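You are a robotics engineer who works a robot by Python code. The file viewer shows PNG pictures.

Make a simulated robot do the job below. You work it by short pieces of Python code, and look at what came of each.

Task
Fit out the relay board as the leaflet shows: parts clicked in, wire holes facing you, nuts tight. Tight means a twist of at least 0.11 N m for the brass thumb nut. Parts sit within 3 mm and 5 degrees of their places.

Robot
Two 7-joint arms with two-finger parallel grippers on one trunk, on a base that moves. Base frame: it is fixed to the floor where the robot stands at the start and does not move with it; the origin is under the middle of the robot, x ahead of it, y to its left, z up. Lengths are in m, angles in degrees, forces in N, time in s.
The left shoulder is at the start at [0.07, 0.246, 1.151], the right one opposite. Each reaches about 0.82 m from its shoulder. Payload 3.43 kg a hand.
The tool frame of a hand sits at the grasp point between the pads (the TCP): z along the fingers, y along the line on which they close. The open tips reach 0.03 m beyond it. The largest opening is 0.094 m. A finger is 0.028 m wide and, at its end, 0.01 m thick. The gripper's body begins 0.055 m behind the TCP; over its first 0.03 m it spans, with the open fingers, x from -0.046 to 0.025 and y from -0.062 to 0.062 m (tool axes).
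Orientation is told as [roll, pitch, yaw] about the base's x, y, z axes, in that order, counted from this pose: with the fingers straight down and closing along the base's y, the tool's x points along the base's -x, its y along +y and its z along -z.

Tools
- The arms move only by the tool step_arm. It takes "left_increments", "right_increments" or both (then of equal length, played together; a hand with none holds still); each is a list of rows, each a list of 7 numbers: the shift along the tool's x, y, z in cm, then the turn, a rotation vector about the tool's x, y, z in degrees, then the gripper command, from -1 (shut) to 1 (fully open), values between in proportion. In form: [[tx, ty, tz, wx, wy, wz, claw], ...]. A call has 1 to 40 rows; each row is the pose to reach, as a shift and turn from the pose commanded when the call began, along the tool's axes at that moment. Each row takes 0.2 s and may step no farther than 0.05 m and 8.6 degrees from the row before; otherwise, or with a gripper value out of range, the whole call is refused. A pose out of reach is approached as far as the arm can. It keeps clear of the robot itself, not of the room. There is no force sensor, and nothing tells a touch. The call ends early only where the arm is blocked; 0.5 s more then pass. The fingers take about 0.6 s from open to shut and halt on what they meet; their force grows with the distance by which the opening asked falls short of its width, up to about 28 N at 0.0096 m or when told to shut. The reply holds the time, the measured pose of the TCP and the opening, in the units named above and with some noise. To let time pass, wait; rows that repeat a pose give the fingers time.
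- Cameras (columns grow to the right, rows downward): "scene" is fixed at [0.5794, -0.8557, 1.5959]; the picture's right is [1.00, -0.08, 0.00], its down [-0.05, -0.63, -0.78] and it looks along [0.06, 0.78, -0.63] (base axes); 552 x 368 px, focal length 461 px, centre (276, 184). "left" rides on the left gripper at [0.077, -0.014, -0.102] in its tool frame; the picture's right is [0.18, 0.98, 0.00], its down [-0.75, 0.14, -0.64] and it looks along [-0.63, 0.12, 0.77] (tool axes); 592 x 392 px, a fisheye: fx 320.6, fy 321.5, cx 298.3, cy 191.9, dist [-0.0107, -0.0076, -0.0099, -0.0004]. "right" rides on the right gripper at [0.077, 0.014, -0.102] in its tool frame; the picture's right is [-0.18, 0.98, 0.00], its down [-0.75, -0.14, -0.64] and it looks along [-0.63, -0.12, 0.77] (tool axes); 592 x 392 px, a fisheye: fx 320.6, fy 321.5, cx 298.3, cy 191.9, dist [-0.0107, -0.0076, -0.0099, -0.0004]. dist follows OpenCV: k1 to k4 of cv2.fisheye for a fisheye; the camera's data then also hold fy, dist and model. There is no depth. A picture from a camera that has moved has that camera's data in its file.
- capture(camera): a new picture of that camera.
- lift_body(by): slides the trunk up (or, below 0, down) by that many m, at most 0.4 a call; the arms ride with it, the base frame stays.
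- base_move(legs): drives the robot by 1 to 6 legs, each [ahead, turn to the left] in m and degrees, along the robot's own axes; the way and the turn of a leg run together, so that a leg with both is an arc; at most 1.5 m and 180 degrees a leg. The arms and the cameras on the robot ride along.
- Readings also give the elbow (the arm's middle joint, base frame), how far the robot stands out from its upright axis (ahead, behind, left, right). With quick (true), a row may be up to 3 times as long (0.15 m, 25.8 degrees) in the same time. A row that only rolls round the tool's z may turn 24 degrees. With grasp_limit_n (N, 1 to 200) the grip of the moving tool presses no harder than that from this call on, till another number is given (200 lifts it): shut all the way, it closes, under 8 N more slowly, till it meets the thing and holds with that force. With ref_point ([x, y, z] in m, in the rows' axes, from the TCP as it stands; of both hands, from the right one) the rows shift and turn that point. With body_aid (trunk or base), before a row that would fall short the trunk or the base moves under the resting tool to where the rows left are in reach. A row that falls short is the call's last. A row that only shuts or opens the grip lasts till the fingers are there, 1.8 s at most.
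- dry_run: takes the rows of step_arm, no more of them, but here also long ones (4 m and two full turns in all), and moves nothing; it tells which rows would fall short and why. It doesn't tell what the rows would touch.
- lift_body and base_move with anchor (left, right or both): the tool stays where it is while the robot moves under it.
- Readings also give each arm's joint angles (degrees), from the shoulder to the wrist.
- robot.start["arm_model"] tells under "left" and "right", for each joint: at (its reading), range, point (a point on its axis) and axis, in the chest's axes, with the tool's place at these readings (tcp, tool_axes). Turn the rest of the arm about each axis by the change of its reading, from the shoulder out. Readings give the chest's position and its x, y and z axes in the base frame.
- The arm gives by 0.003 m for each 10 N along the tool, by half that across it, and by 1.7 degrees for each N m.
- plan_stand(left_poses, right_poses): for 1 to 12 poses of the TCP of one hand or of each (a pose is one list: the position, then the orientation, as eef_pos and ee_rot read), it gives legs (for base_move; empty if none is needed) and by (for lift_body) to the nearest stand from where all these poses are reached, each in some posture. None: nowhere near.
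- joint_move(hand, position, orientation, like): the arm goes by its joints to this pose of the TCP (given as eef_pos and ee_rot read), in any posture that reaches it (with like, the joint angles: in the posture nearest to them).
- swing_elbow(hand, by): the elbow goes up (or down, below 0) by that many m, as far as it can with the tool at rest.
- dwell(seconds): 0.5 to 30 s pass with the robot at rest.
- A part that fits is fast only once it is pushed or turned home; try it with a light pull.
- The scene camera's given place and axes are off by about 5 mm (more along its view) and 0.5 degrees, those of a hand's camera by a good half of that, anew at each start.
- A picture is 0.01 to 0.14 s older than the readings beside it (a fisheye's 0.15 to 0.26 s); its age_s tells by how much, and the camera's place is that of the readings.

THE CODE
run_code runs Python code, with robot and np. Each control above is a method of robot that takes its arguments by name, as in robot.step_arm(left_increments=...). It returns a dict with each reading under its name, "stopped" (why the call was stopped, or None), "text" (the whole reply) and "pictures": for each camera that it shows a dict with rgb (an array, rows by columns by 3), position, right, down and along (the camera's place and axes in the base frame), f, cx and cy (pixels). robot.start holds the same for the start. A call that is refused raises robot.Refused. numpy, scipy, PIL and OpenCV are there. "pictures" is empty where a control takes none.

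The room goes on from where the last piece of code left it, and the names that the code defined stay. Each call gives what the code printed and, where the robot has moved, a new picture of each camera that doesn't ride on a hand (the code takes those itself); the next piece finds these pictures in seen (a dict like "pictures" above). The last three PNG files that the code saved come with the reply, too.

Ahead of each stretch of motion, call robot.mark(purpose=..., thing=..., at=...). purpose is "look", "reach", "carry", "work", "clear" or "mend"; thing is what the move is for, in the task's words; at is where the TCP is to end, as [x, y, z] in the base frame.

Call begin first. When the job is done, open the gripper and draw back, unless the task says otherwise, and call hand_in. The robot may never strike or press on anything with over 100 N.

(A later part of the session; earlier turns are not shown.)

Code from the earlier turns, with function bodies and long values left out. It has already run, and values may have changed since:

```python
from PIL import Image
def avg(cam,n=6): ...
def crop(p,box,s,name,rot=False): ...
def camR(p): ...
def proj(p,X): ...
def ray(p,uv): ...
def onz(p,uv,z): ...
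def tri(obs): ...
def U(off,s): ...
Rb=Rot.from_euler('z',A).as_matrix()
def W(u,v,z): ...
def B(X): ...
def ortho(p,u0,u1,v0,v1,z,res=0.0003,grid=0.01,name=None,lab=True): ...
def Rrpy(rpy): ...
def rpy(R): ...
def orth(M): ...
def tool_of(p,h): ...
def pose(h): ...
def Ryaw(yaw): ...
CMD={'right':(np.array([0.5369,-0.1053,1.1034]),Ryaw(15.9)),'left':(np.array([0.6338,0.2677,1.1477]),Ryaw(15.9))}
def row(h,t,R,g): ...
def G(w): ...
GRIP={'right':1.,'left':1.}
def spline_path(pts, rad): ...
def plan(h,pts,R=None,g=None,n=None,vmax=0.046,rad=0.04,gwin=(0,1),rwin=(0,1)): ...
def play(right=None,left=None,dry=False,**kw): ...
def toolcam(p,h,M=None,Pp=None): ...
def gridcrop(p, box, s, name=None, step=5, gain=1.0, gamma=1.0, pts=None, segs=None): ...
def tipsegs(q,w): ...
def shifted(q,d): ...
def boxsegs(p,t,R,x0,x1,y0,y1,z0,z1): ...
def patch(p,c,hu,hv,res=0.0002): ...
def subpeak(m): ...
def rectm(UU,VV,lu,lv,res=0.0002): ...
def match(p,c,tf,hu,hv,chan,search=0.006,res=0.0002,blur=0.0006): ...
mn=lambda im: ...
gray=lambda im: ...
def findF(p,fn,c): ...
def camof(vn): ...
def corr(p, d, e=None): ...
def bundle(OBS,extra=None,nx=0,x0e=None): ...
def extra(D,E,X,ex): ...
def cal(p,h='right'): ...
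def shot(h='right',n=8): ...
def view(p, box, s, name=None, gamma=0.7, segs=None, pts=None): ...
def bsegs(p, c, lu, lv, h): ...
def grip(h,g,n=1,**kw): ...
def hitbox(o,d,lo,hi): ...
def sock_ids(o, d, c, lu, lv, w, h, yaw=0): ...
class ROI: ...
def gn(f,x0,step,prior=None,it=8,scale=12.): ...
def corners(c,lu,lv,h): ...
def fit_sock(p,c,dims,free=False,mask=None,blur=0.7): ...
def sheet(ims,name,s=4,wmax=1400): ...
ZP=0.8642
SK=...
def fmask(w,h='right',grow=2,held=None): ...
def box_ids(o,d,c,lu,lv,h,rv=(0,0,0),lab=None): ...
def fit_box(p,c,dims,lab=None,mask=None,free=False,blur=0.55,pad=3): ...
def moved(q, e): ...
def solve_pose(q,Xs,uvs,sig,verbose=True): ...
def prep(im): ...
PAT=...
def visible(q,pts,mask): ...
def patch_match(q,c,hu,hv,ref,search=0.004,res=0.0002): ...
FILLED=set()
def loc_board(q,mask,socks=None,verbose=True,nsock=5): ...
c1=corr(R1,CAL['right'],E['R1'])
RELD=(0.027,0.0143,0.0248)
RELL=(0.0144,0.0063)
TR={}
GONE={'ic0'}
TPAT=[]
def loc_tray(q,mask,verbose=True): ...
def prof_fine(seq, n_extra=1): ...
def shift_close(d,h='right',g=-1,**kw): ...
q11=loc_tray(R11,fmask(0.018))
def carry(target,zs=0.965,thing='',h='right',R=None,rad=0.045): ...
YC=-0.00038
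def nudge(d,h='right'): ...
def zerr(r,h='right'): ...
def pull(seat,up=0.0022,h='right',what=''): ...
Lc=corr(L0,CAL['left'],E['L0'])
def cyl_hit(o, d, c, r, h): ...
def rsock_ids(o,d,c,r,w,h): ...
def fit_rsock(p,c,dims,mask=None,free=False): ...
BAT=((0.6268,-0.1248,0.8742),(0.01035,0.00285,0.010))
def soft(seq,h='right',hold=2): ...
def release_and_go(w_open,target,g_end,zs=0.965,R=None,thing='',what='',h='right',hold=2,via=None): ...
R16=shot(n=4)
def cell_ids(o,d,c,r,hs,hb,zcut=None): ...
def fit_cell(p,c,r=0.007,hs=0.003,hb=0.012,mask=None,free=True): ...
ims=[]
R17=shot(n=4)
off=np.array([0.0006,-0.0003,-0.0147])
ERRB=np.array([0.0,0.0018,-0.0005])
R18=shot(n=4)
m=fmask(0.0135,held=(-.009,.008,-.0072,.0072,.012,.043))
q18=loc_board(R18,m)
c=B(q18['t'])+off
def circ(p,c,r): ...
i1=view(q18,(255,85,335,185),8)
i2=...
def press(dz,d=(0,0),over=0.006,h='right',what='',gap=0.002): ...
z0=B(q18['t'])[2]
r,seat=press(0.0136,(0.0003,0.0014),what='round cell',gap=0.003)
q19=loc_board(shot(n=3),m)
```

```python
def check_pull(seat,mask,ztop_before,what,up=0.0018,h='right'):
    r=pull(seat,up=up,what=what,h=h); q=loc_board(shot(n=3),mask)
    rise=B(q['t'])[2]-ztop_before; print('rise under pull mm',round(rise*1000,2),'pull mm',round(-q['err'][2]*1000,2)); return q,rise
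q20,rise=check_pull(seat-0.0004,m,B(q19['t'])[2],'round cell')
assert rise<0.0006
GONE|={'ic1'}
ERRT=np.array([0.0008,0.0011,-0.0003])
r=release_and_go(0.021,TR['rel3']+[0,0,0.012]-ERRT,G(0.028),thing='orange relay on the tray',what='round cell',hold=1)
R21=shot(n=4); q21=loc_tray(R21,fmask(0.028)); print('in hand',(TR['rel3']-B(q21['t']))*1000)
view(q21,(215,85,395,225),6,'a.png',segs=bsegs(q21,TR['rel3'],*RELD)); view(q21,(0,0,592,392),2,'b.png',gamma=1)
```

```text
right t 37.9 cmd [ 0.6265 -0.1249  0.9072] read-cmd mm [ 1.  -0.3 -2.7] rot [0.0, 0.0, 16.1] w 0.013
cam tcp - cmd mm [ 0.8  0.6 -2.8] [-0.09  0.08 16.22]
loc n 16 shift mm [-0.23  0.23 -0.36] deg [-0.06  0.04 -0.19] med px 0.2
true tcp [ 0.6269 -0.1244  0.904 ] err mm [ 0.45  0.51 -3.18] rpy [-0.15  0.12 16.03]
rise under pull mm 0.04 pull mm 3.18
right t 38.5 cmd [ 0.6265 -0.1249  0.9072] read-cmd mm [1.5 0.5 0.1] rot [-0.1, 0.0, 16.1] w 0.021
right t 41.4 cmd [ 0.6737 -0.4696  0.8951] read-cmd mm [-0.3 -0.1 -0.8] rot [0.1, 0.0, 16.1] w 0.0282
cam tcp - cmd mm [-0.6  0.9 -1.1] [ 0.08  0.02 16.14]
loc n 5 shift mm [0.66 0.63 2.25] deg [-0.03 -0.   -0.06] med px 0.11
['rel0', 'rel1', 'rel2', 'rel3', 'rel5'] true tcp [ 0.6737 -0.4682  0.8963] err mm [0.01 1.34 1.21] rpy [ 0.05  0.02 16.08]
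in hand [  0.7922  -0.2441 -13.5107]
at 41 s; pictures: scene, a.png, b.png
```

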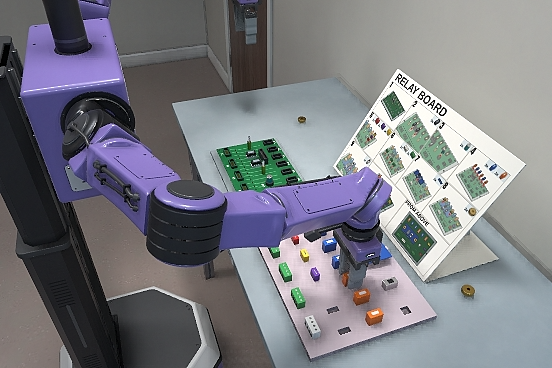

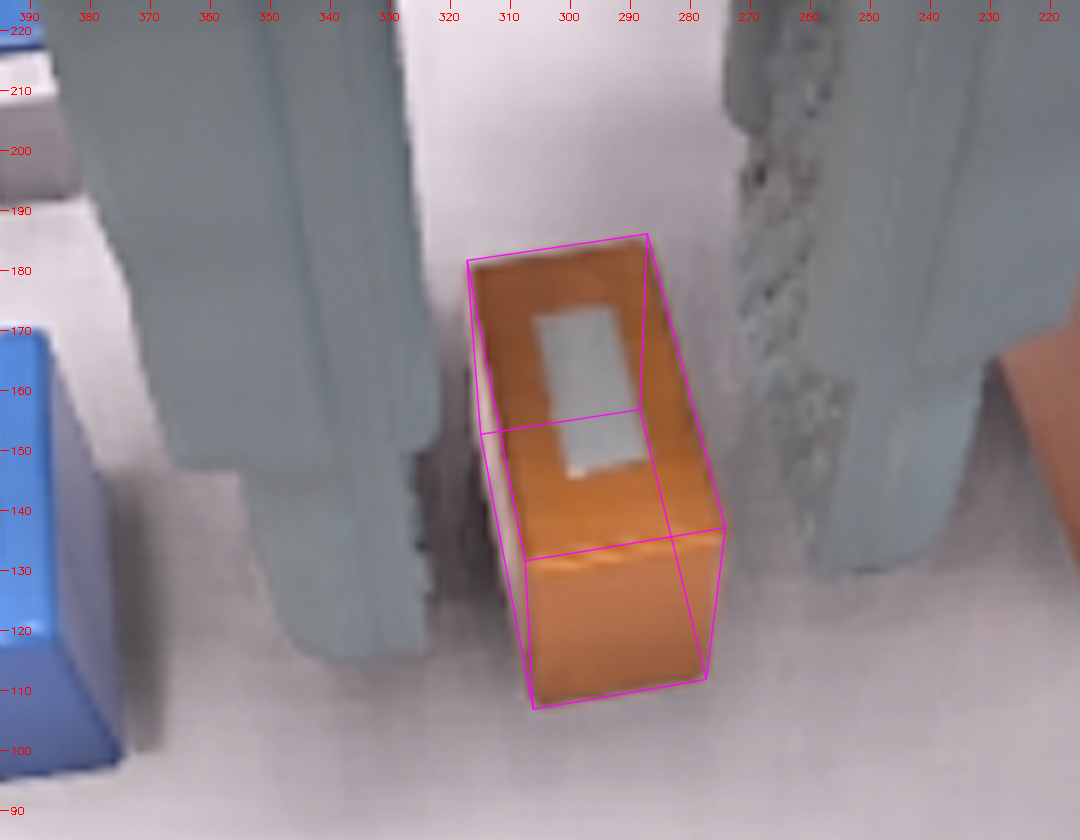

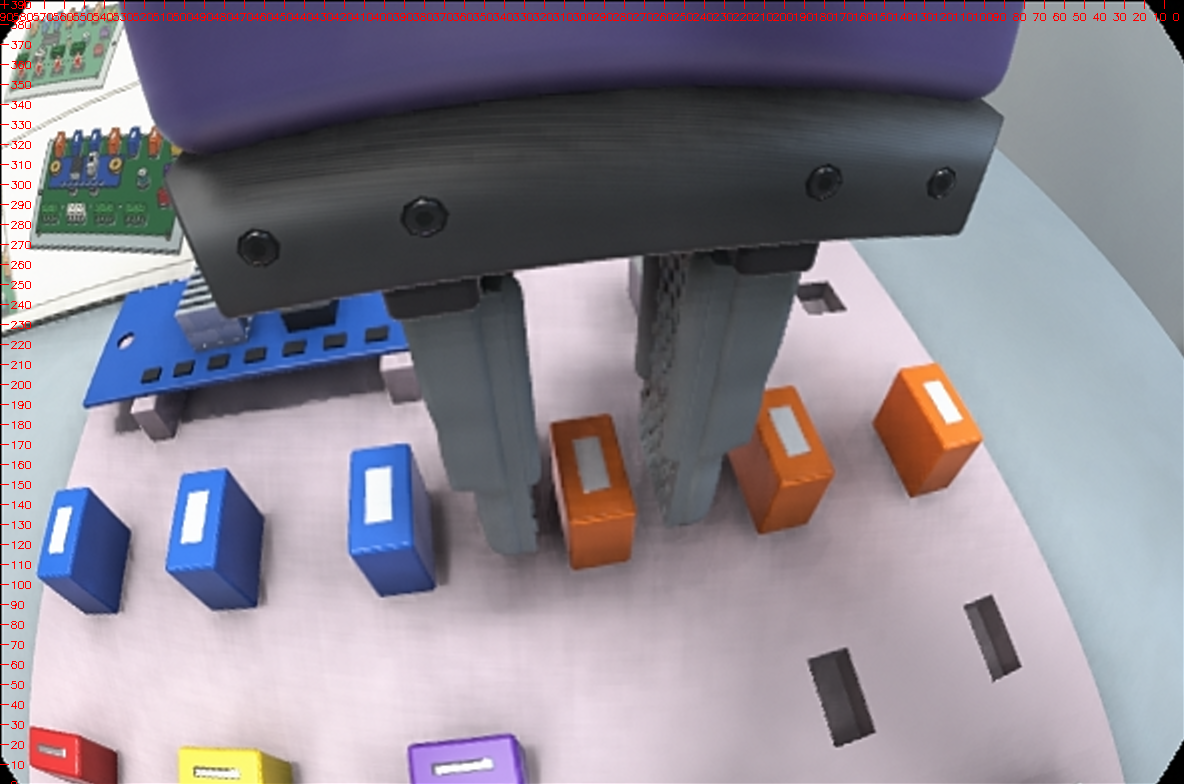

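```python
def pocket_ids(o,d,c,lu,lv,h):
    o=o-c; t=-o[2]/d[...,2]; Pp=o+d*t[...,None]; inn=(abs(Pp[...,0])<lu/2)&(abs(Pp[...,1])<lv/2)
    _,_,tx,ax2=hitbox(o,d,np.array([-lu/2,-lv/2,-h]),np.array([lu/2,lv/2,0.001])); return np.where(inn,1+ax2,0)
def fit_pocket(p,c,dims,mask=None,free=False):
    ro=ROI(p,corners(c,dims[0],dims[1],0)@Rb.T,mask=mask,pad=4)
    ids=lambda x:pocket_ids(ro.o,ro.d,np.array([x[0],x[1],c[2]]),*(x[2:] if free else dims))
    x,e=gn(lambda x:ro.res(ids(x),4,.55),list(c[:2])+(list(dims) if free else []),0.00015)
    return x,e,ro.res(ids(x),4,.55,img=True)
for nm,q,k in (('q21',q21,'ic0'),('q21',q21,'ic1'),('q11',q11,'ic0')):
    x,e,im=fit_pocket(q,(*TR[k][:2],0.8575),(0.022,0.010,0.006),free=True); print(nm,k,x*1000,e)
x,e,im=fit_box(q21,TR['rel3']-[0,0,0.0003],RELD,RELL,fmask(0.028),free=True); print('relay',x*1000,e)
r=grip('right',-1)
R22=shot(n=4); q22=loc_tray(R22,fmask(0.017))
ZREL=0.8825
x2,e,im2=fit_box(q22,(*TR['rel3'][:2],ZREL),tuple(x[2:5]),tuple(x[5:7]),fmask(0.0142,grow=0),pad=1); print(x2*1000,e)
off=np.array([x2[0],x2[1],ZREL])-B(q22['t']); print('off',off*1000)
RELD=tuple(x[2:5]); RELL=tuple(x[5:7]); sheet([im,im2],'b.png',6)
assert 0.012<r['right_gripper_width']<0.016
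GONE.add('rel3'); ERRB=np.array([0.0,0.0015,-0.0007])
r=carry(np.array(SK['K1'][0])+[0,0,0.024+0.011]-off-ERRB,zs=0.975,thing='orange relay to socket K1')
R23=shot(n=4); m=fmask(0.0142,held=(-.015,.014,-.0075,.0075,.011,.045)); q23=loc_board(R23,m)
c=B(q23['t'])+off; x,e,im=fit_box(q23,c,RELD,RELL,fmask(0.0142,grow=0),pad=1)
print('by offset',(c-SK['K1'][0])*1000,'by fit',(x-SK['K1'][0][:2])*1000)
view(q23,(215,75,395,205),6,'a.png',segs=bsegs(q23,c,*RELD)); view(q23,(0,0,592,392),2,'c.png',gamma=1)
```

```text
q21 ic0 [ 614.7038 -516.4299   22.8919   10.8932    8.9996] 8.263141354289795
q21 ic1 [ 614.7376 -564.2816   22.8342   10.8916    7.4384] 8.723134809373475
q11 ic0 [ 614.6839 -516.8645   22.8972   11.0329    8.904 ] 10.480141837544124
relay [ 674.6991 -468.4785   25.6269   14.7387   25.8119   14.3864    5.9345] 16.390439265292176
right t 42.0 cmd [ 0.6737 -0.4696  0.8951] read-cmd mm [-0.1 -0.1 -1.1] rot [0.1, 0.0, 16.1] w 0.0137
cam tcp - cmd mm [-0.4  0.8 -1.3] [ 0.09  0.01 16.13]
loc n 5 shift mm [-0.03  0.13  0.47] deg [-0.03 -0.   -0.08] med px 0.1
['rel0', 'rel1', 'rel2', 'rel4', 'rel5'] true tcp [ 0.6732 -0.4688  0.8942] err mm [-0.48  0.75 -0.86] rpy [ 0.05  0.01 16.05]
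[ 674.6143 -469.1696] 9.34389258223027
off [  1.3988  -0.3713 -11.7369]
right t 45.9 cmd [0.6834 0.048  0.9196] read-cmd mm [ 0.7  2.  -0.2] rot [0.1, 0.0, 16.1] w 0.0137
cam tcp - cmd mm [ 0.3  3.1 -1.6] [-0.02  0.11 16.05]
loc n 14 shift mm [-0.28 -0.37  1.16] deg [0.08 0.01 0.02] med px 0.17
true tcp [0.6834 0.0509 0.9192] err mm [ 0.02  2.87 -0.45] rpy [ 0.06  0.11 16.07]
by offset [ 0.021   1.3659 35.2543] by fit [0.3084 1.4096]
at 46 s; pictures: scene, b.png, a.png, c.png
```

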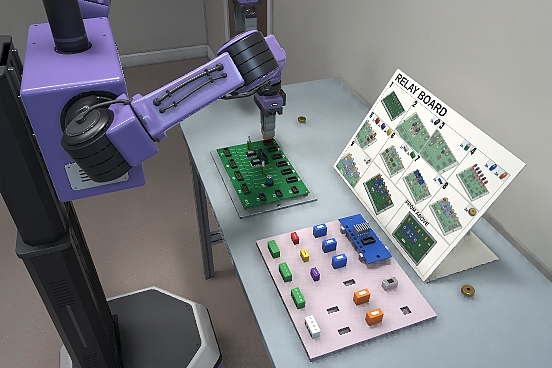

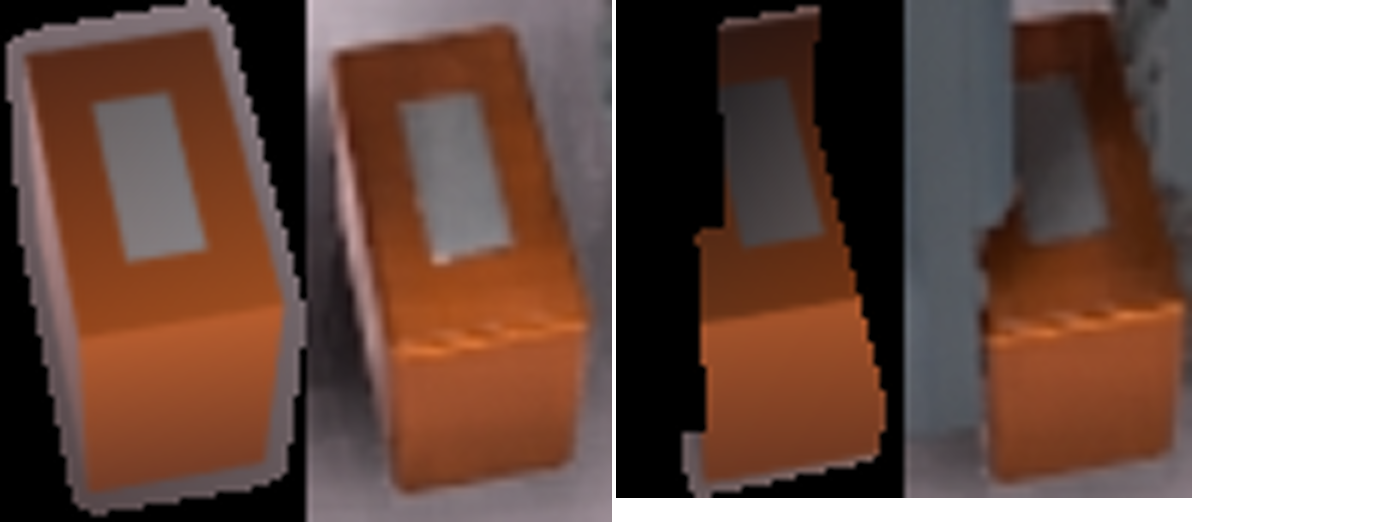

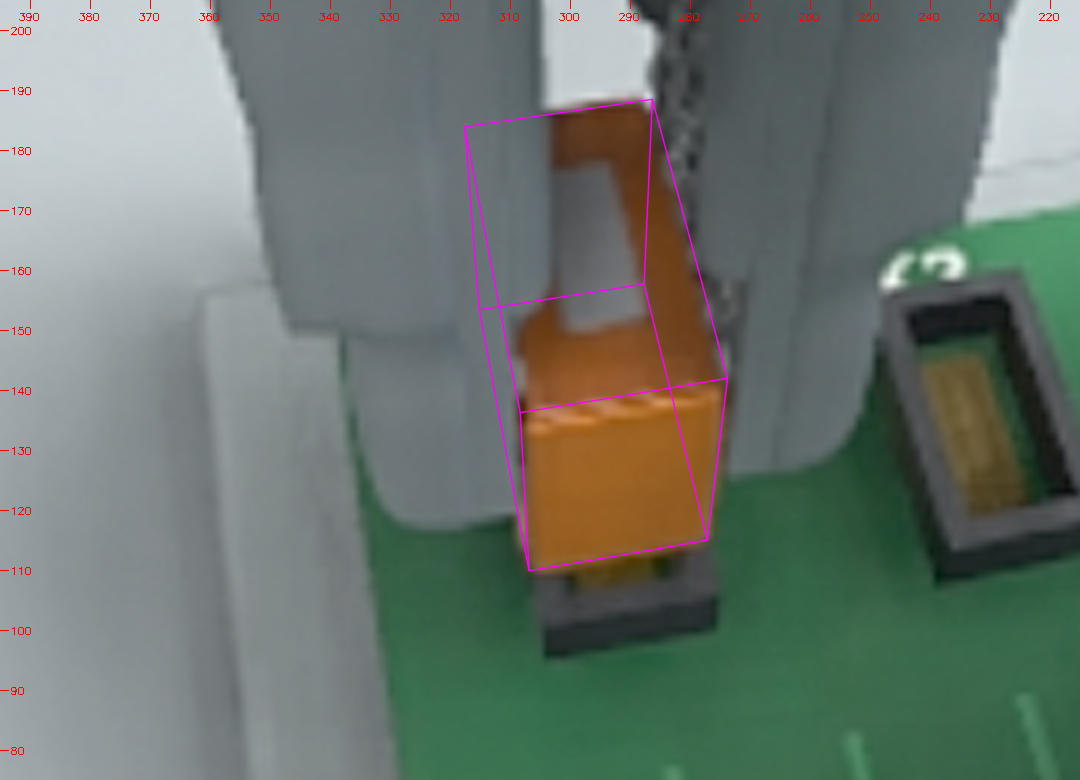

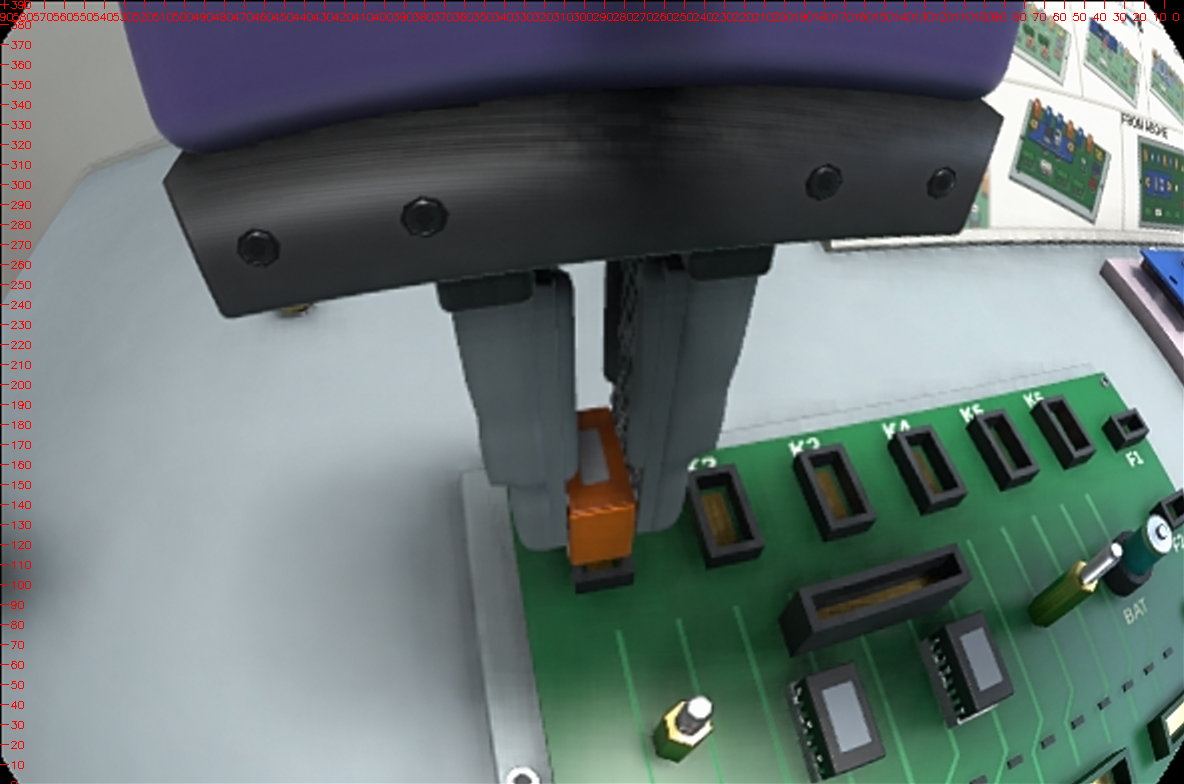

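```python
x_,e,_=fit_sock(q23,*SK['K1'],mask=m,blur=0.55); print('K1 direct',(x_-SK['K1'][0][:2])*1000)
z0=B(q23['t'])[2]
r,seat=press(0.0108,(-0.0001,-0.0013),what='orange relay',gap=0.0025)
q24=loc_board(shot(n=3),m); top=B(q24['t'])[2]+off[2]-SK['K1'][0][2]; print('top above rim',top*1000)
view(q24,(235,85,355,195),8,'a.png')
if top<0.0255:
    q25,rise=check_pull(seat+(top-0.0245),m,B(q24['t'])[2],'orange relay',up=0.0016)
```

```text
K1 direct [0.0745 0.1431]
right t 47.4 cmd [0.6833 0.0467 0.9028] read-cmd mm [-0.1  1.1  7.3] rot [0.2, -0.1, 16.0] w 0.0137
cam tcp - cmd mm [0.5 1.4 5.9] [ 0.19 -0.23 15.98]
loc n 15 shift mm [-1.25  0.99  3.86] deg [0.17 0.03 0.08] med px 0.18
true tcp [0.6824 0.0495 0.9125] err mm [-0.82  2.77  9.7 ] rpy [ 0.36 -0.2  16.06]
top above rim 28.60372547989687
at 47 s; pictures: scene, a.png
```

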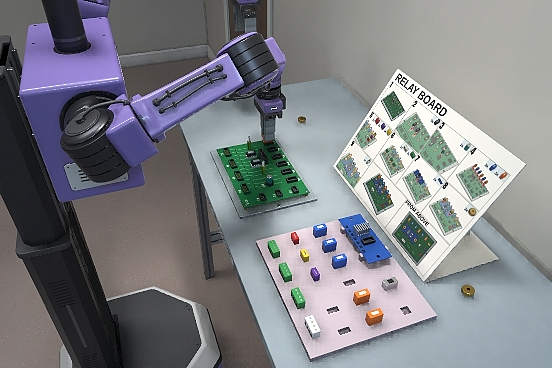

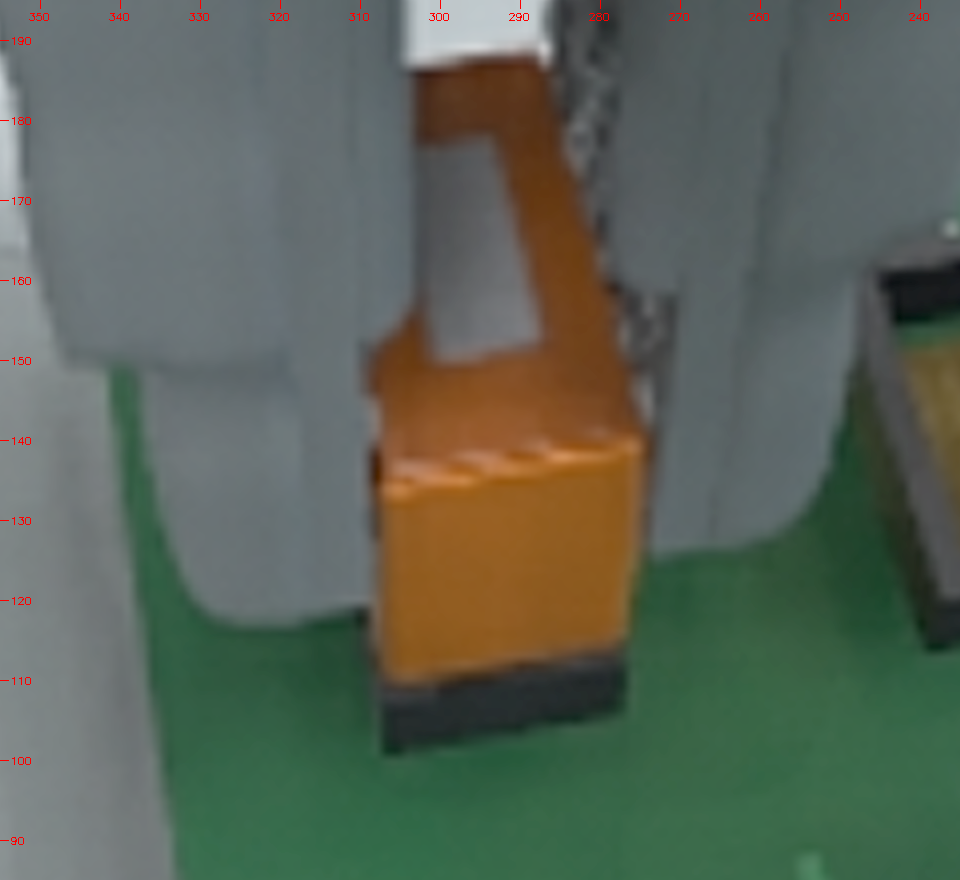

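```python
t,R=CMD['right']
robot.mark(purpose='work',thing='orange relay: press home and light pull',at=[t[0],t[1],seat])
r=play([(np.array([t[0],t[1],z]),R,-1) for z in (seat-0.006,seat,seat+0.0016,seat+0.0016,seat+0.0016)])
q25=loc_board(shot(n=3),m); top=B(q25['t'])[2]+off[2]-SK['K1'][0][2]; print('top above rim',top*1000)
view(q25,(235,85,355,195),8,'a.png')
```

```text
right t 48.5 cmd [0.6833 0.0467 0.9104] read-cmd mm [ 0.1  1.1 -0.3] rot [0.1, 0.1, 16.1] w 0.0137
cam tcp - cmd mm [-0.1  1.2 -1.5] [ 0.12  0.11 16.05]
loc n 14 shift mm [-0.44  1.19  0.62] deg [0.17 0.03 0.06] med px 0.16
true tcp [0.6827 0.0495 0.9095] err mm [-0.53  2.78 -0.98] rpy [ 0.29  0.14 16.11]
top above rim 25.521085445149303
at 49 s; pictures: scene, a.png
```

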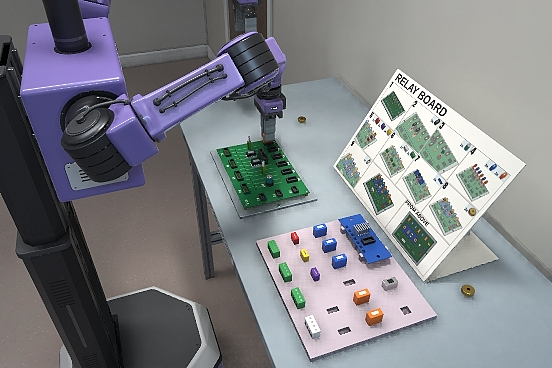

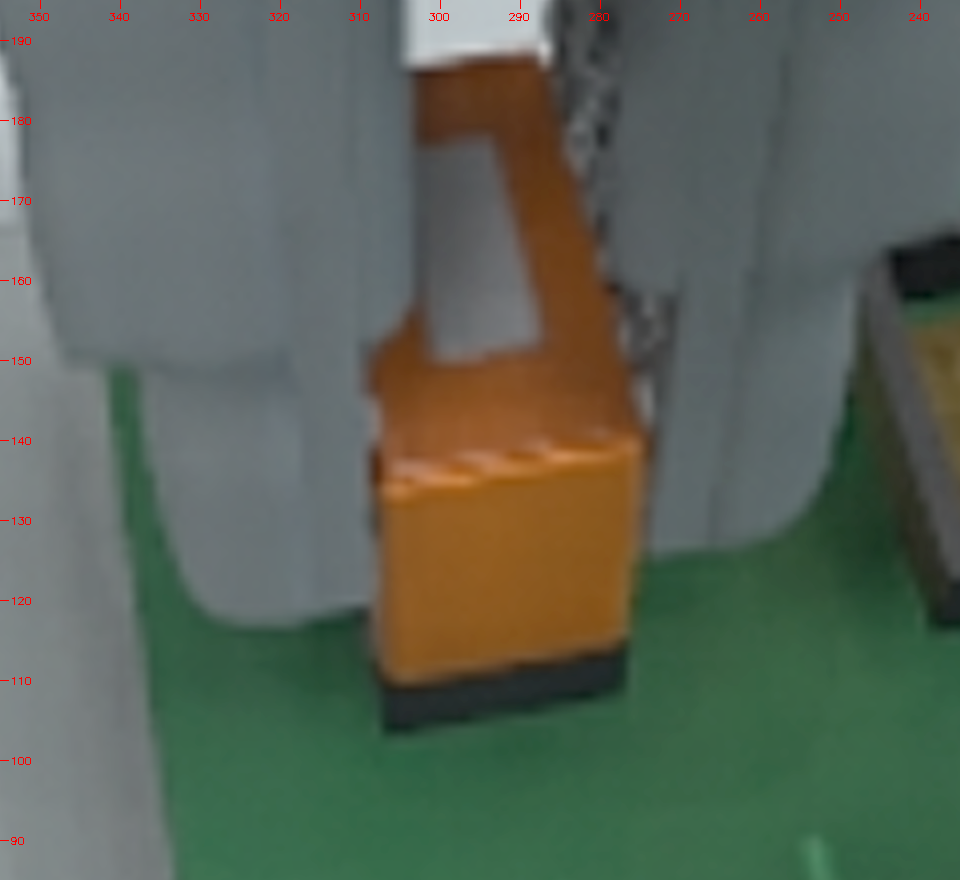

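```python
robot.mark(purpose='work',thing='orange relay: light pull',at=[t[0],t[1],seat])
r=play([(np.array([t[0],t[1],seat+0.003]),R,-1)]*3)
q26=loc_board(shot(n=3),m); top=B(q26['t'])[2]+off[2]-SK['K1'][0][2]; print('top above rim',top*1000)
# keep far-row landmarks from this settled view
ortho(q23,0.60,0.73,-0.2,0.09,ZP,res=0.0002,name='a.png')
```

```text
right t 49.2 cmd [0.6833 0.0467 0.9118] read-cmd mm [ 0.1  1.1 -1.6] rot [0.2, 0.1, 16.1] w 0.0137
cam tcp - cmd mm [-0.1  1.2 -2.8] [ 0.13  0.17 16.08]
loc n 14 shift mm [-0.39  1.2   0.5 ] deg [0.14 0.03 0.05] med px 0.16
true tcp [0.6828 0.0495 0.9095] err mm [-0.48  2.76 -2.37] rpy [ 0.27  0.2  16.14]
top above rim 25.532137744378346
at 49 s; pictures: scene, a.png
```

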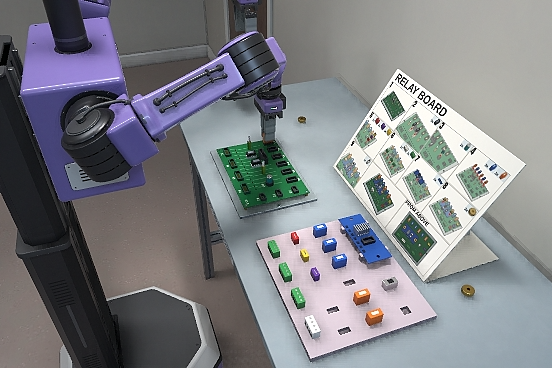

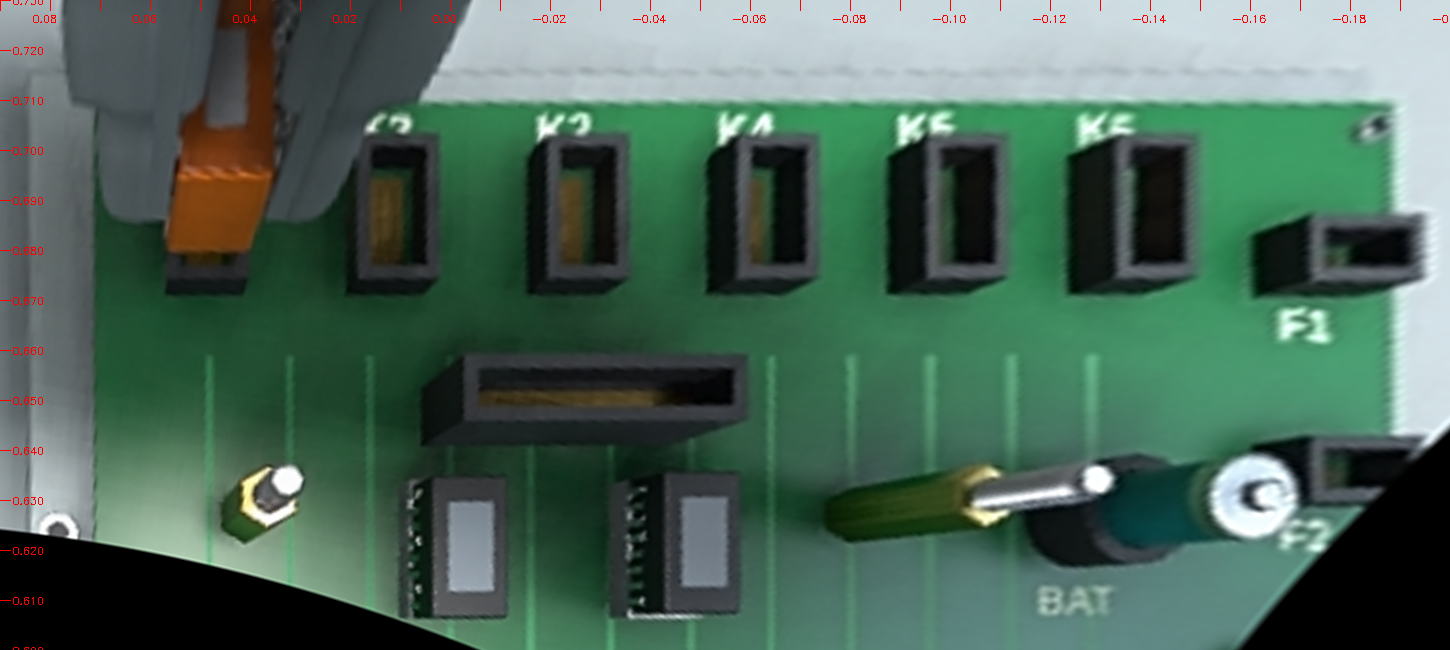

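```python
FILLED.add('K1')
for nm,q in (('q23',q23),('q26',q26),('L0',Lc),('R1',c1)):
    for z in (0.8822,0.8862):
        x,e,im=fit_sock(q,(0.6465,-0.019,z),(0.0116,0.0496,0.0025,z-ZP),free=True,blur=.55); print(nm,z,np.round(x*1000,2),round(e,1))
PAT+=[((0.657,v,ZP),0.005,0.003,q23) for v in(0.048,0.016,-0.112)]
PAT+=[((0.6197,v,0.8795),0.0105,0.0055,q23) for v in(0.003,-0.0389)]
POCK={'ic0':(0.0229,0.0109,0.009),'ic1':(0.0229,0.0109,0.009)}
POCKC={'ic0':np.array([0.6147,-0.5164,0.8575]),'ic1':np.array([0.6147,-0.5643,0.8575])}
def loc_tray(q,mask,verbose=True):
    q0=q
    for it in range(2):
        Xs=[];uvs=[];sg=[];nm=[]
        for fn,c in TR.items():
            if fn in GONE or fn[:2] not in('re','ic','te') or fn=='te3': continue
            hu,hv={'re':(.0105,.006),'ic':(.0104,.0054),'te':(.004,.0166)}[fn[:2]]
            if visible(q,corners(c,2*hu,2*hv,0),mask).all():
                Y,sc=findF(q,fn,c)
                if sc>0.85: Xs.append(c); uvs.append(proj(q,Rb@Y)); sg.append(0.25); nm.append(fn)
        for c,hu,hv,ref,own in TPAT:
            if own not in GONE and visible(q,corners(c,2*hu,2*hv,0),mask).all():
                Y,sc=patch_match(q,c,hu,hv,ref,search=0.004 if it==0 else 0.002)
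                if sc>0.8: Xs.append(c); uvs.append(proj(q,Rb@Y)); sg.append(0.3); nm.append(own)
        for k in POCK:
            if k in GONE and visible(q,corners(POCKC[k],POCK[k][0]+.002,POCK[k][1]+.002,0),mask).all():
                x,e,_=fit_pocket(q,POCKC[k],POCK[k],mask)
                if e<16: Xs.append(POCKC[k]); uvs.append(proj(q,W(x[0],x[1],POCKC[k][2]))); sg.append(0.3); nm.append('p'+k)
        q=solve_pose(q0,Xs,uvs,sg,verbose and it==1) if Xs else dict(q0)
    q['err']=B(q['t'])-B(q['cmd'][0]); q['n']=len(Xs)
    if verbose: print(nm,'err mm',np.round(q['err']*1000,2),'rpy',np.round(rpy(q['R']),2))
    return q
def press(dz,d=(0,0),over=0.006,h='right',what='',gap=0.002,hold=2):
    t,R=CMD[h]; t=t+Rb@np.array([d[0],d[1],0]); g=GRIP[h]; seat=t[2]-dz
    robot.mark(purpose='work',thing=what+': press home',at=[t[0],t[1],seat])
    zs=([t[2]-gap*0.2,t[2]-gap*0.8] if np.hypot(*d)>0.0006 else [t[2]-gap*0.6])
    n=int(np.ceil((zs[-1]-(seat-over))/0.005))
    zs+=list(np.linspace(zs[-1],seat-over,n+1)[1:])+[seat-over]*hold
    r=play(**{h:[(np.array([t[0],t[1],z]),R,g) for z in zs]}); return r,seat
def nudge(d,h='right'):
    t,R=CMD[h]; t2=t+Rb@np.asarray(d); return play(**{h:[(t2,R,GRIP[h])]*4})
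ST={}
def fetch(name,prev_open,prev_what,what,dims,lab,ztop,depth,w_open,w_held,zs=0.975):
    r=release_and_go(prev_open,np.array([TR[name][0],TR[name][1],ztop+depth])-ERRT,G(w_open),zs=zs,thing=what+' on the tray',what=prev_what,hold=1)
    q=loc_tray(shot(n=3),fmask(w_open)); o=np.array([TR[name][0],TR[name][1],ztop])-B(q['t']); print('before closing',np.round(o*1000,2)); ST['pre']=q
    assert abs(o[1])<0.004 and abs(o[0])<0.005 and abs(o[2]+depth)<0.005
    r=shift_close([o[0] if abs(o[0])>0.002 else 0,o[1]-YC if abs(o[1]-YC)>0.0009 else 0,0])
    q=loc_tray(shot(n=3),fmask(w_held+0.003)); ST['closed']=q
    x,e,im=fit_box(q,(*TR[name][:2],ztop),dims,lab,fmask(w_held+.0005,grow=0),pad=1)
    off=np.array([x[0],x[1],ztop])-B(q['t']); print('off',np.round(off*1000,2),'model u',round((TR[name][0]-B(q['t'])[0])*1000,2),'fit',round(e,1)); ST['off']=off
    assert abs(r['right_gripper_width']-w_held)<0.002
    GONE.add(name); return off
def hover(sock,off,what,dims,lab,H,lift,w_held,zs=0.975):
    carry(np.array(SK[sock][0])+[0,0,H+lift]-off-ERRB,zs=zs,thing=what+' to socket '+sock)
    return measure(sock,off,dims,lab,H,w_held)
def measure(sock,off,dims,lab,H,w_held):
    m=fmask(w_held+.0005,held=(-dims[0]/2-off[0]-.001,dims[0]/2-off[0]+.001,-dims[1]/2,dims[1]/2,-off[2]-.001,-off[2]+H+0.007)); q=loc_board(shot(n=3),m)
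    c=B(q['t'])+off; x,e,im=fit_box(q,c,dims,lab,fmask(w_held+.0005,grow=0),pad=1)
    d1=c-SK[sock][0]; d2=x-SK[sock][0][:2]; print('by offset',np.round(d1*1000,2),'by fit',np.round(d2*1000,2),round(e,1))
    ST.update(q=q,m=m,d=np.array([(d1[0]+d2[0])/2,(d1[1]+d2[1])/2]),dz=d1[2]-H,agree=np.abs(d1[:2]-d2).max()); return q
def seat_it(sock,off,what,dims,lab,H,w_held,foot=0.008,over=0.007):
    assert ST['agree']<0.001
    if np.abs(ST['d']).max()>0.002:
        robot.mark(purpose='carry',thing=what+' to socket '+sock,at=(CMD['right'][0]-Rb@np.r_[ST['d'],0]).tolist())
        nudge([-ST['d'][0]*.9,-ST['d'][1]*.9,0]); measure(sock,off,dims,lab,H,w_held)
    assert np.abs(ST['d']).max()<0.002
    r,seat=press(ST['dz'],-ST['d']*0.92,over=over,what=what,gap=max(0.0005,ST['dz']-foot)); m=ST['m']
    q=loc_board(shot(n=3),m); top=B(q['t'])[2]+off[2]-SK[sock][0][2]; print('PRESSED top above rim',round(top*1000,2),'want',H*1000); ST.update(q=q,seat=seat)
    if abs(top-H)>0.0012: print('NOT HOME'); return False
    q2,rise=check_pull(seat+top-H,m,B(q['t'])[2],what,up=0.0018); ST['q']=q2
    ok=rise<0.0005; print('HOLDS' if ok else 'LOOSE')
    if ok: FILLED.add(sock)
    return ok
HREL=0.0255
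def do_relay(name,sock,what,prev):
    off=fetch(name,0.021,prev,what,RELD,RELL,ZREL,0.012,0.028,0.0137)
    hover(sock,off,what,RELD,RELL,HREL,0.0105,0.0137)
    view(ST['q'],(215,75,395,205),5,'a.png')
    ok=seat_it(sock,off,what,RELD,RELL,HREL,0.0137)
    view(ST['q'],(0,0,592,392),2,'b.png',gamma=0.9); return ok
ERRB=np.array([0.0,0.0022,-0.0006]); ERRT=np.array([0.0003,0.001,-0.0005])
do_relay('rel0','K2','blue relay','orange relay')
```

```text
q23 0.8822 [647.37 -20.12  11.79  50.29   2.62  20.5 ] 6.2
q23 0.8862 [646.2  -17.72  11.51  48.92   2.58  19.98] 6.9
q26 0.8822 [647.33 -20.28  11.77  50.44   2.59  20.61] 5.6
q26 0.8862 [646.06 -17.75  11.48  48.96   2.55  20.03] 6.2
L0 0.8822 [646.96 -19.32  12.6   49.88   2.11  17.84] 19.9
L0 0.8862 [646.27 -19.23  12.82  50.34   3.93  20.29] 19.6
R1 0.8822 [646.65 -17.99  11.78  49.82   1.56  18.04] 25.5
R1 0.8862 [646.14 -18.48  12.07  49.68   3.09  21.15] 24.4
right t 50.0 cmd [0.6833 0.0467 0.9118] read-cmd mm [ 1.4  1.5 -1.6] rot [0.1, 0.1, 16.1] w 0.0208
right t 53.2 cmd [ 0.6742 -0.3253  0.895 ] read-cmd mm [ 0.7  0.2 -1.4] rot [0.0, 0.2, 16.1] w 0.0279
cam tcp - cmd mm [ 0.7 -0.4 -1.3] [-0.17  0.24 15.98]
loc n 5 shift mm [0.43 1.1  3.03] deg [ 0.06 -0.02  0.02] med px 0.21
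['rel0', 'rel2', 'rel4', 'fu0', 'fu2'] err mm [1.19 0.82 1.77] rpy [-0.11  0.22 16.  ]
before closing [ -0.89   0.18 -14.27]
right t 53.7 cmd [ 0.6742 -0.3253  0.895 ] read-cmd mm [ 0.8  0.1 -1.4] rot [0.0, 0.2, 16.1] w 0.0136
cam tcp - cmd mm [ 0.8 -0.5 -1.3] [-0.17  0.24 15.97]
loc n 4 shift mm [-0.14  1.29  0.99] deg [ 0.01 -0.02 -0.02] med px 0.1
['rel1', 'rel2', 'rel4', 'fu2'] err mm [ 0.71  0.84 -0.27] rpy [-0.16  0.22 15.96]
off [  0.02  -0.28 -12.23] model u -0.41 fit 8.6
right t 56.8 cmd [0.6848 0.0112 0.921 ] read-cmd mm [ 0.7  1.2 -0.3] rot [0.0, 0.0, 16.1] w 0.0136
cam tcp - cmd mm [ 0.5  1.9 -1. ] [-0.02  0.1  16.02]
loc n 20 shift mm [-0.62 -0.17  0.18] deg [ 0.11  0.04 -0.03] med px 0.19
true tcp [0.6846 0.0131 0.9202] err mm [-0.2   1.92 -0.87] rpy [ 0.09  0.14 15.99]
by offset [-0.2  -0.28 35.73] by fit [ 0.12 -0.27] 8.4
right t 58.3 cmd [0.6848 0.0115 0.9038] read-cmd mm [-0.1  1.6  7.7] rot [0.0, -0.2, 16.0] w 0.0136
cam tcp - cmd mm [0.9 1.4 4.8] [ 0.04 -0.13 16.12]
loc n 19 shift mm [-0.82  0.63  1.52] deg [ 0.06  0.06 -0.1 ] med px 0.18
true tcp [0.6847 0.0134 0.91  ] err mm [-0.09  1.99  6.19] rpy [ 0.09 -0.07 16.01]
PRESSED top above rim 25.56 want 25.5
right t 59.1 cmd [0.6848 0.0115 0.9127] read-cmd mm [ 0.   1.6 -1.1] rot [0.0, 0.0, 16.1] w 0.0136
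cam tcp - cmd mm [-0.4  1.3 -2. ] [ 0.    0.1  16.09]
loc n 19 shift mm [ 0.52  0.72 -0.65] deg [ 0.03  0.02 -0.08] med px 0.15
true tcp [0.6849 0.0135 0.91  ] err mm [ 0.08  2.   -2.68] rpy [ 0.03  0.12 16.01]
rise under pull mm -0.02 pull mm 2.68
HOLDS
at 59 s; pictures: scene, a.png, b.png
```

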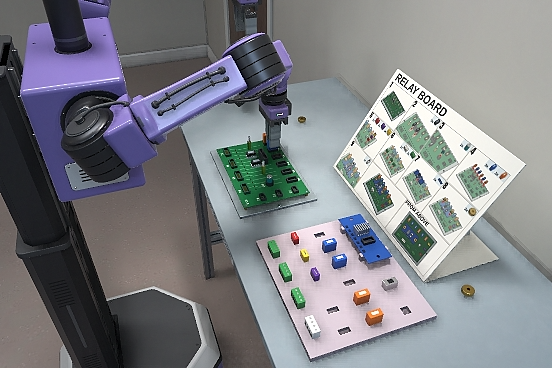

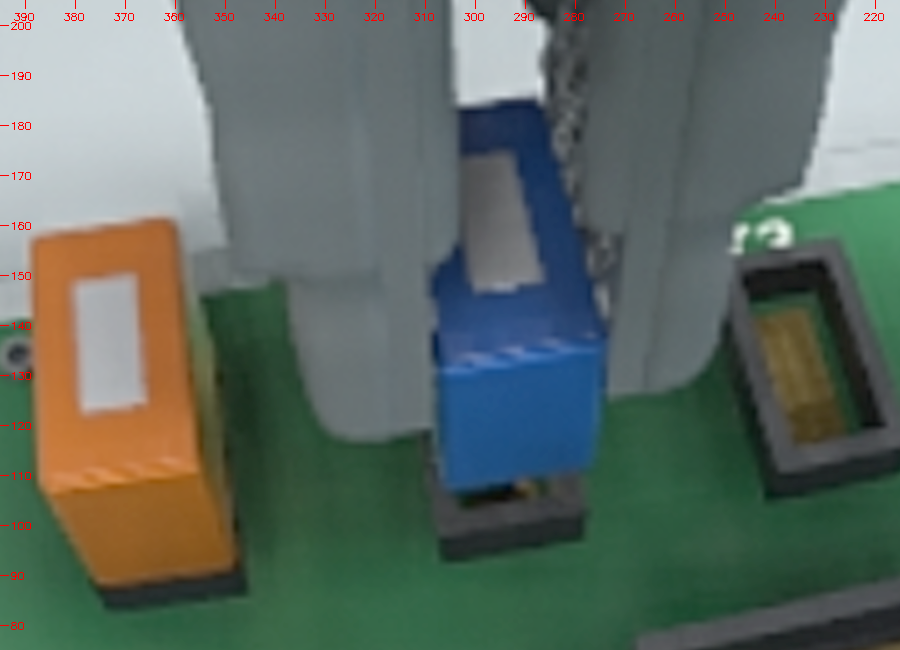

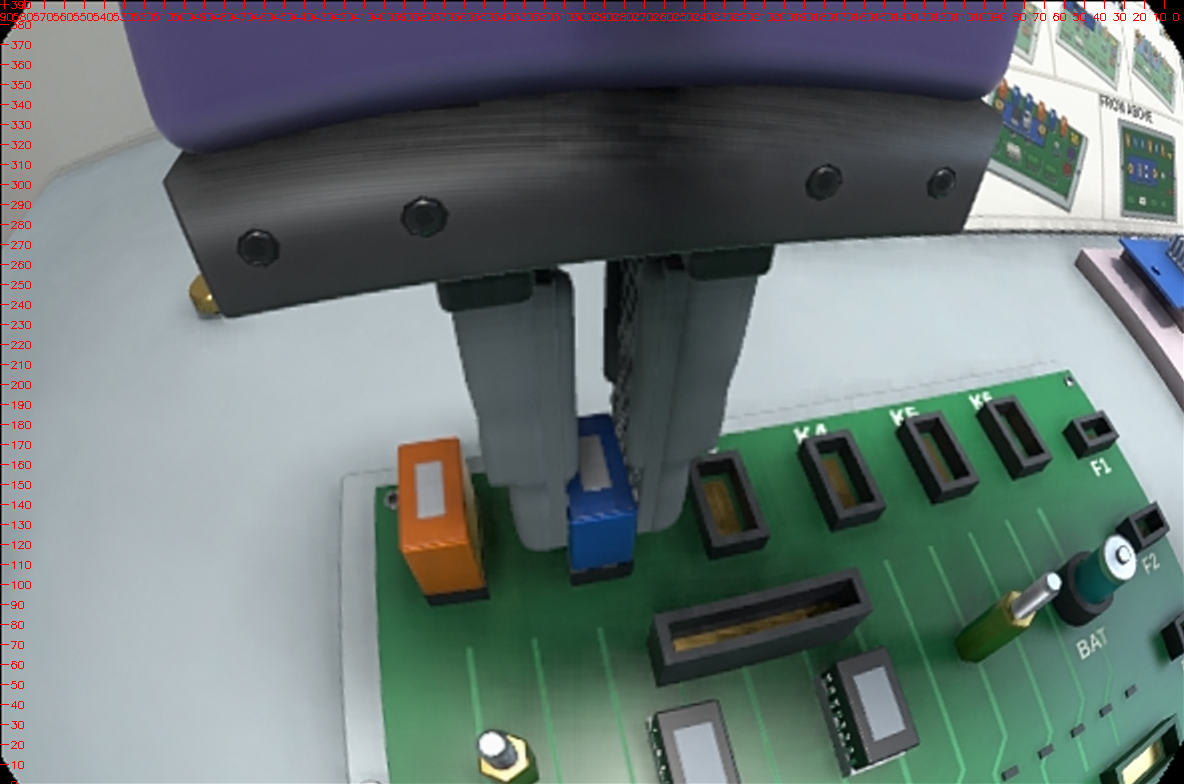

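```python
SK['HD']=((0.6467,-0.0189,ZP+0.020),(0.0116,0.0496,0.0026,0.020))
x,e,_=fit_pocket(ST['closed'],(*TR['rel3'][:2],0.8575),(0.0239,0.0119,0.009),free=True); print('pocket rel3',x*1000,e,TR['rel3'])
for i in range(6): POCK[f'rel{i}']=(0.0239,0.0119,0.009); POCKC[f'rel{i}']=np.array([0.6745,TR[f'rel{i}'][1],0.8575])
do_relay('rel1','K3','blue relay','blue relay')
x,e,_=fit_pocket(ST['closed'],POCKC['rel3'],(0.0239,0.0119,0.009),free=True); print('pocket rel3',x*1000,e)
x,e,_=fit_pocket(ST['closed'],POCKC['rel0'],(0.0239,0.0119,0.009),free=True); print('pocket rel0',x*1000,e)
```

```text
pocket rel3 [ 674.527  -468.5082   23.7673   11.7062    8.7821] 8.812170230971574 [ 0.6745 -0.4684  0.8828]
right t 59.7 cmd [0.6848 0.0115 0.9127] read-cmd mm [ 0.5  3.  -2.1] rot [0.0, 0.0, 16.1] w 0.021
right t 63.1 cmd [ 0.6742 -0.3734  0.895 ] read-cmd mm [-0.5  0.9 -1.4] rot [0.1, -0.2, 16.2] w 0.0283
cam tcp - cmd mm [-0.7  0.2 -0.5] [ 0.05 -0.1  16.13]
loc n 7 shift mm [-0.61  1.21  0.33] deg [ 0.01 -0.01 -0.13] med px 0.16
['rel1', 'rel4', 'rel5', 'fu2', 'pic0', 'prel0', 'prel3'] err mm [-1.29  1.27 -0.14] rpy [ 0.06 -0.1  16.01]
before closing [  1.59  -0.27 -12.36]
right t 63.7 cmd [ 0.6742 -0.3734  0.895 ] read-cmd mm [-0.3  0.7 -1.6] rot [0.2, -0.2, 16.2] w 0.0139
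cam tcp - cmd mm [-0.5 -0.  -0.7] [ 0.06 -0.09 16.14]
loc n 7 shift mm [-0.6   1.61  0.16] deg [-0.01 -0.01 -0.11] med px 0.1
['rel2', 'rel4', 'rel5', 'fu2', 'pic0', 'prel0', 'prel3'] err mm [-1.13  1.44 -0.51] rpy [ 0.05 -0.11 16.03]
off [  1.41  -0.26 -11.99] model u 1.43 fit 8.1
right t 66.9 cmd [ 0.6834 -0.0248  0.9208] read-cmd mm [ 1.   1.5 -0.6] rot [0.2, -0.2, 16.2] w 0.0139
cam tcp - cmd mm [ 1.   2.1 -1.6] [ 0.13 -0.17 16.12]
loc n 16 shift mm [-0.68  0.75 -0.25] deg [-0.04 -0.01 -0.01] med px 0.1
true tcp [ 0.6838 -0.0221  0.919 ] err mm [ 0.35  2.79 -1.82] rpy [ 0.09 -0.18 16.1 ]
by offset [ 0.35  0.59 34.78] by fit [0.62 0.52] 8.7
right t 68.6 cmd [ 0.683  -0.0254  0.9045] read-cmd mm [0.3 1.7 5.2] rot [0.2, -0.4, 16.1] w 0.0139
cam tcp - cmd mm [0.4 1.7 5.3] [ 0.2  -0.32 16.04]
loc n 16 shift mm [-0.41  0.92 -0.62] deg [ 0.01 -0.04 -0.02] med px 0.19
true tcp [ 0.683  -0.0227  0.9092] err mm [0.04 2.61 4.69] rpy [ 0.22 -0.35 16.02]
PRESSED top above rim 25.01 want 25.5
right t 69.4 cmd [ 0.683  -0.0254  0.9128] read-cmd mm [ 0.6  1.6 -3.1] rot [0.1, 0.0, 16.1] w 0.0139
cam tcp - cmd mm [ 0.3  3.  -4.5] [ 0.38  0.02 16.07]
loc n 15 shift mm [ 0.   -0.25  1.04] deg [-0.1  -0.01 -0.  ] med px 0.14
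true tcp [ 0.6833 -0.0228  0.9094] err mm [ 0.29  2.54 -3.47] rpy [ 0.28  0.01 16.06]
rise under pull mm 0.15 pull mm 3.47
HOLDS
pocket rel3 [ 674.5038 -468.4123   23.8635   11.7491    8.7679] 7.161582715990771
pocket rel0 [ 674.4877 -324.3159   23.8521   11.9939    8.6821] 8.52830260241799
at 69 s; pictures: scene, a.png, b.png
```

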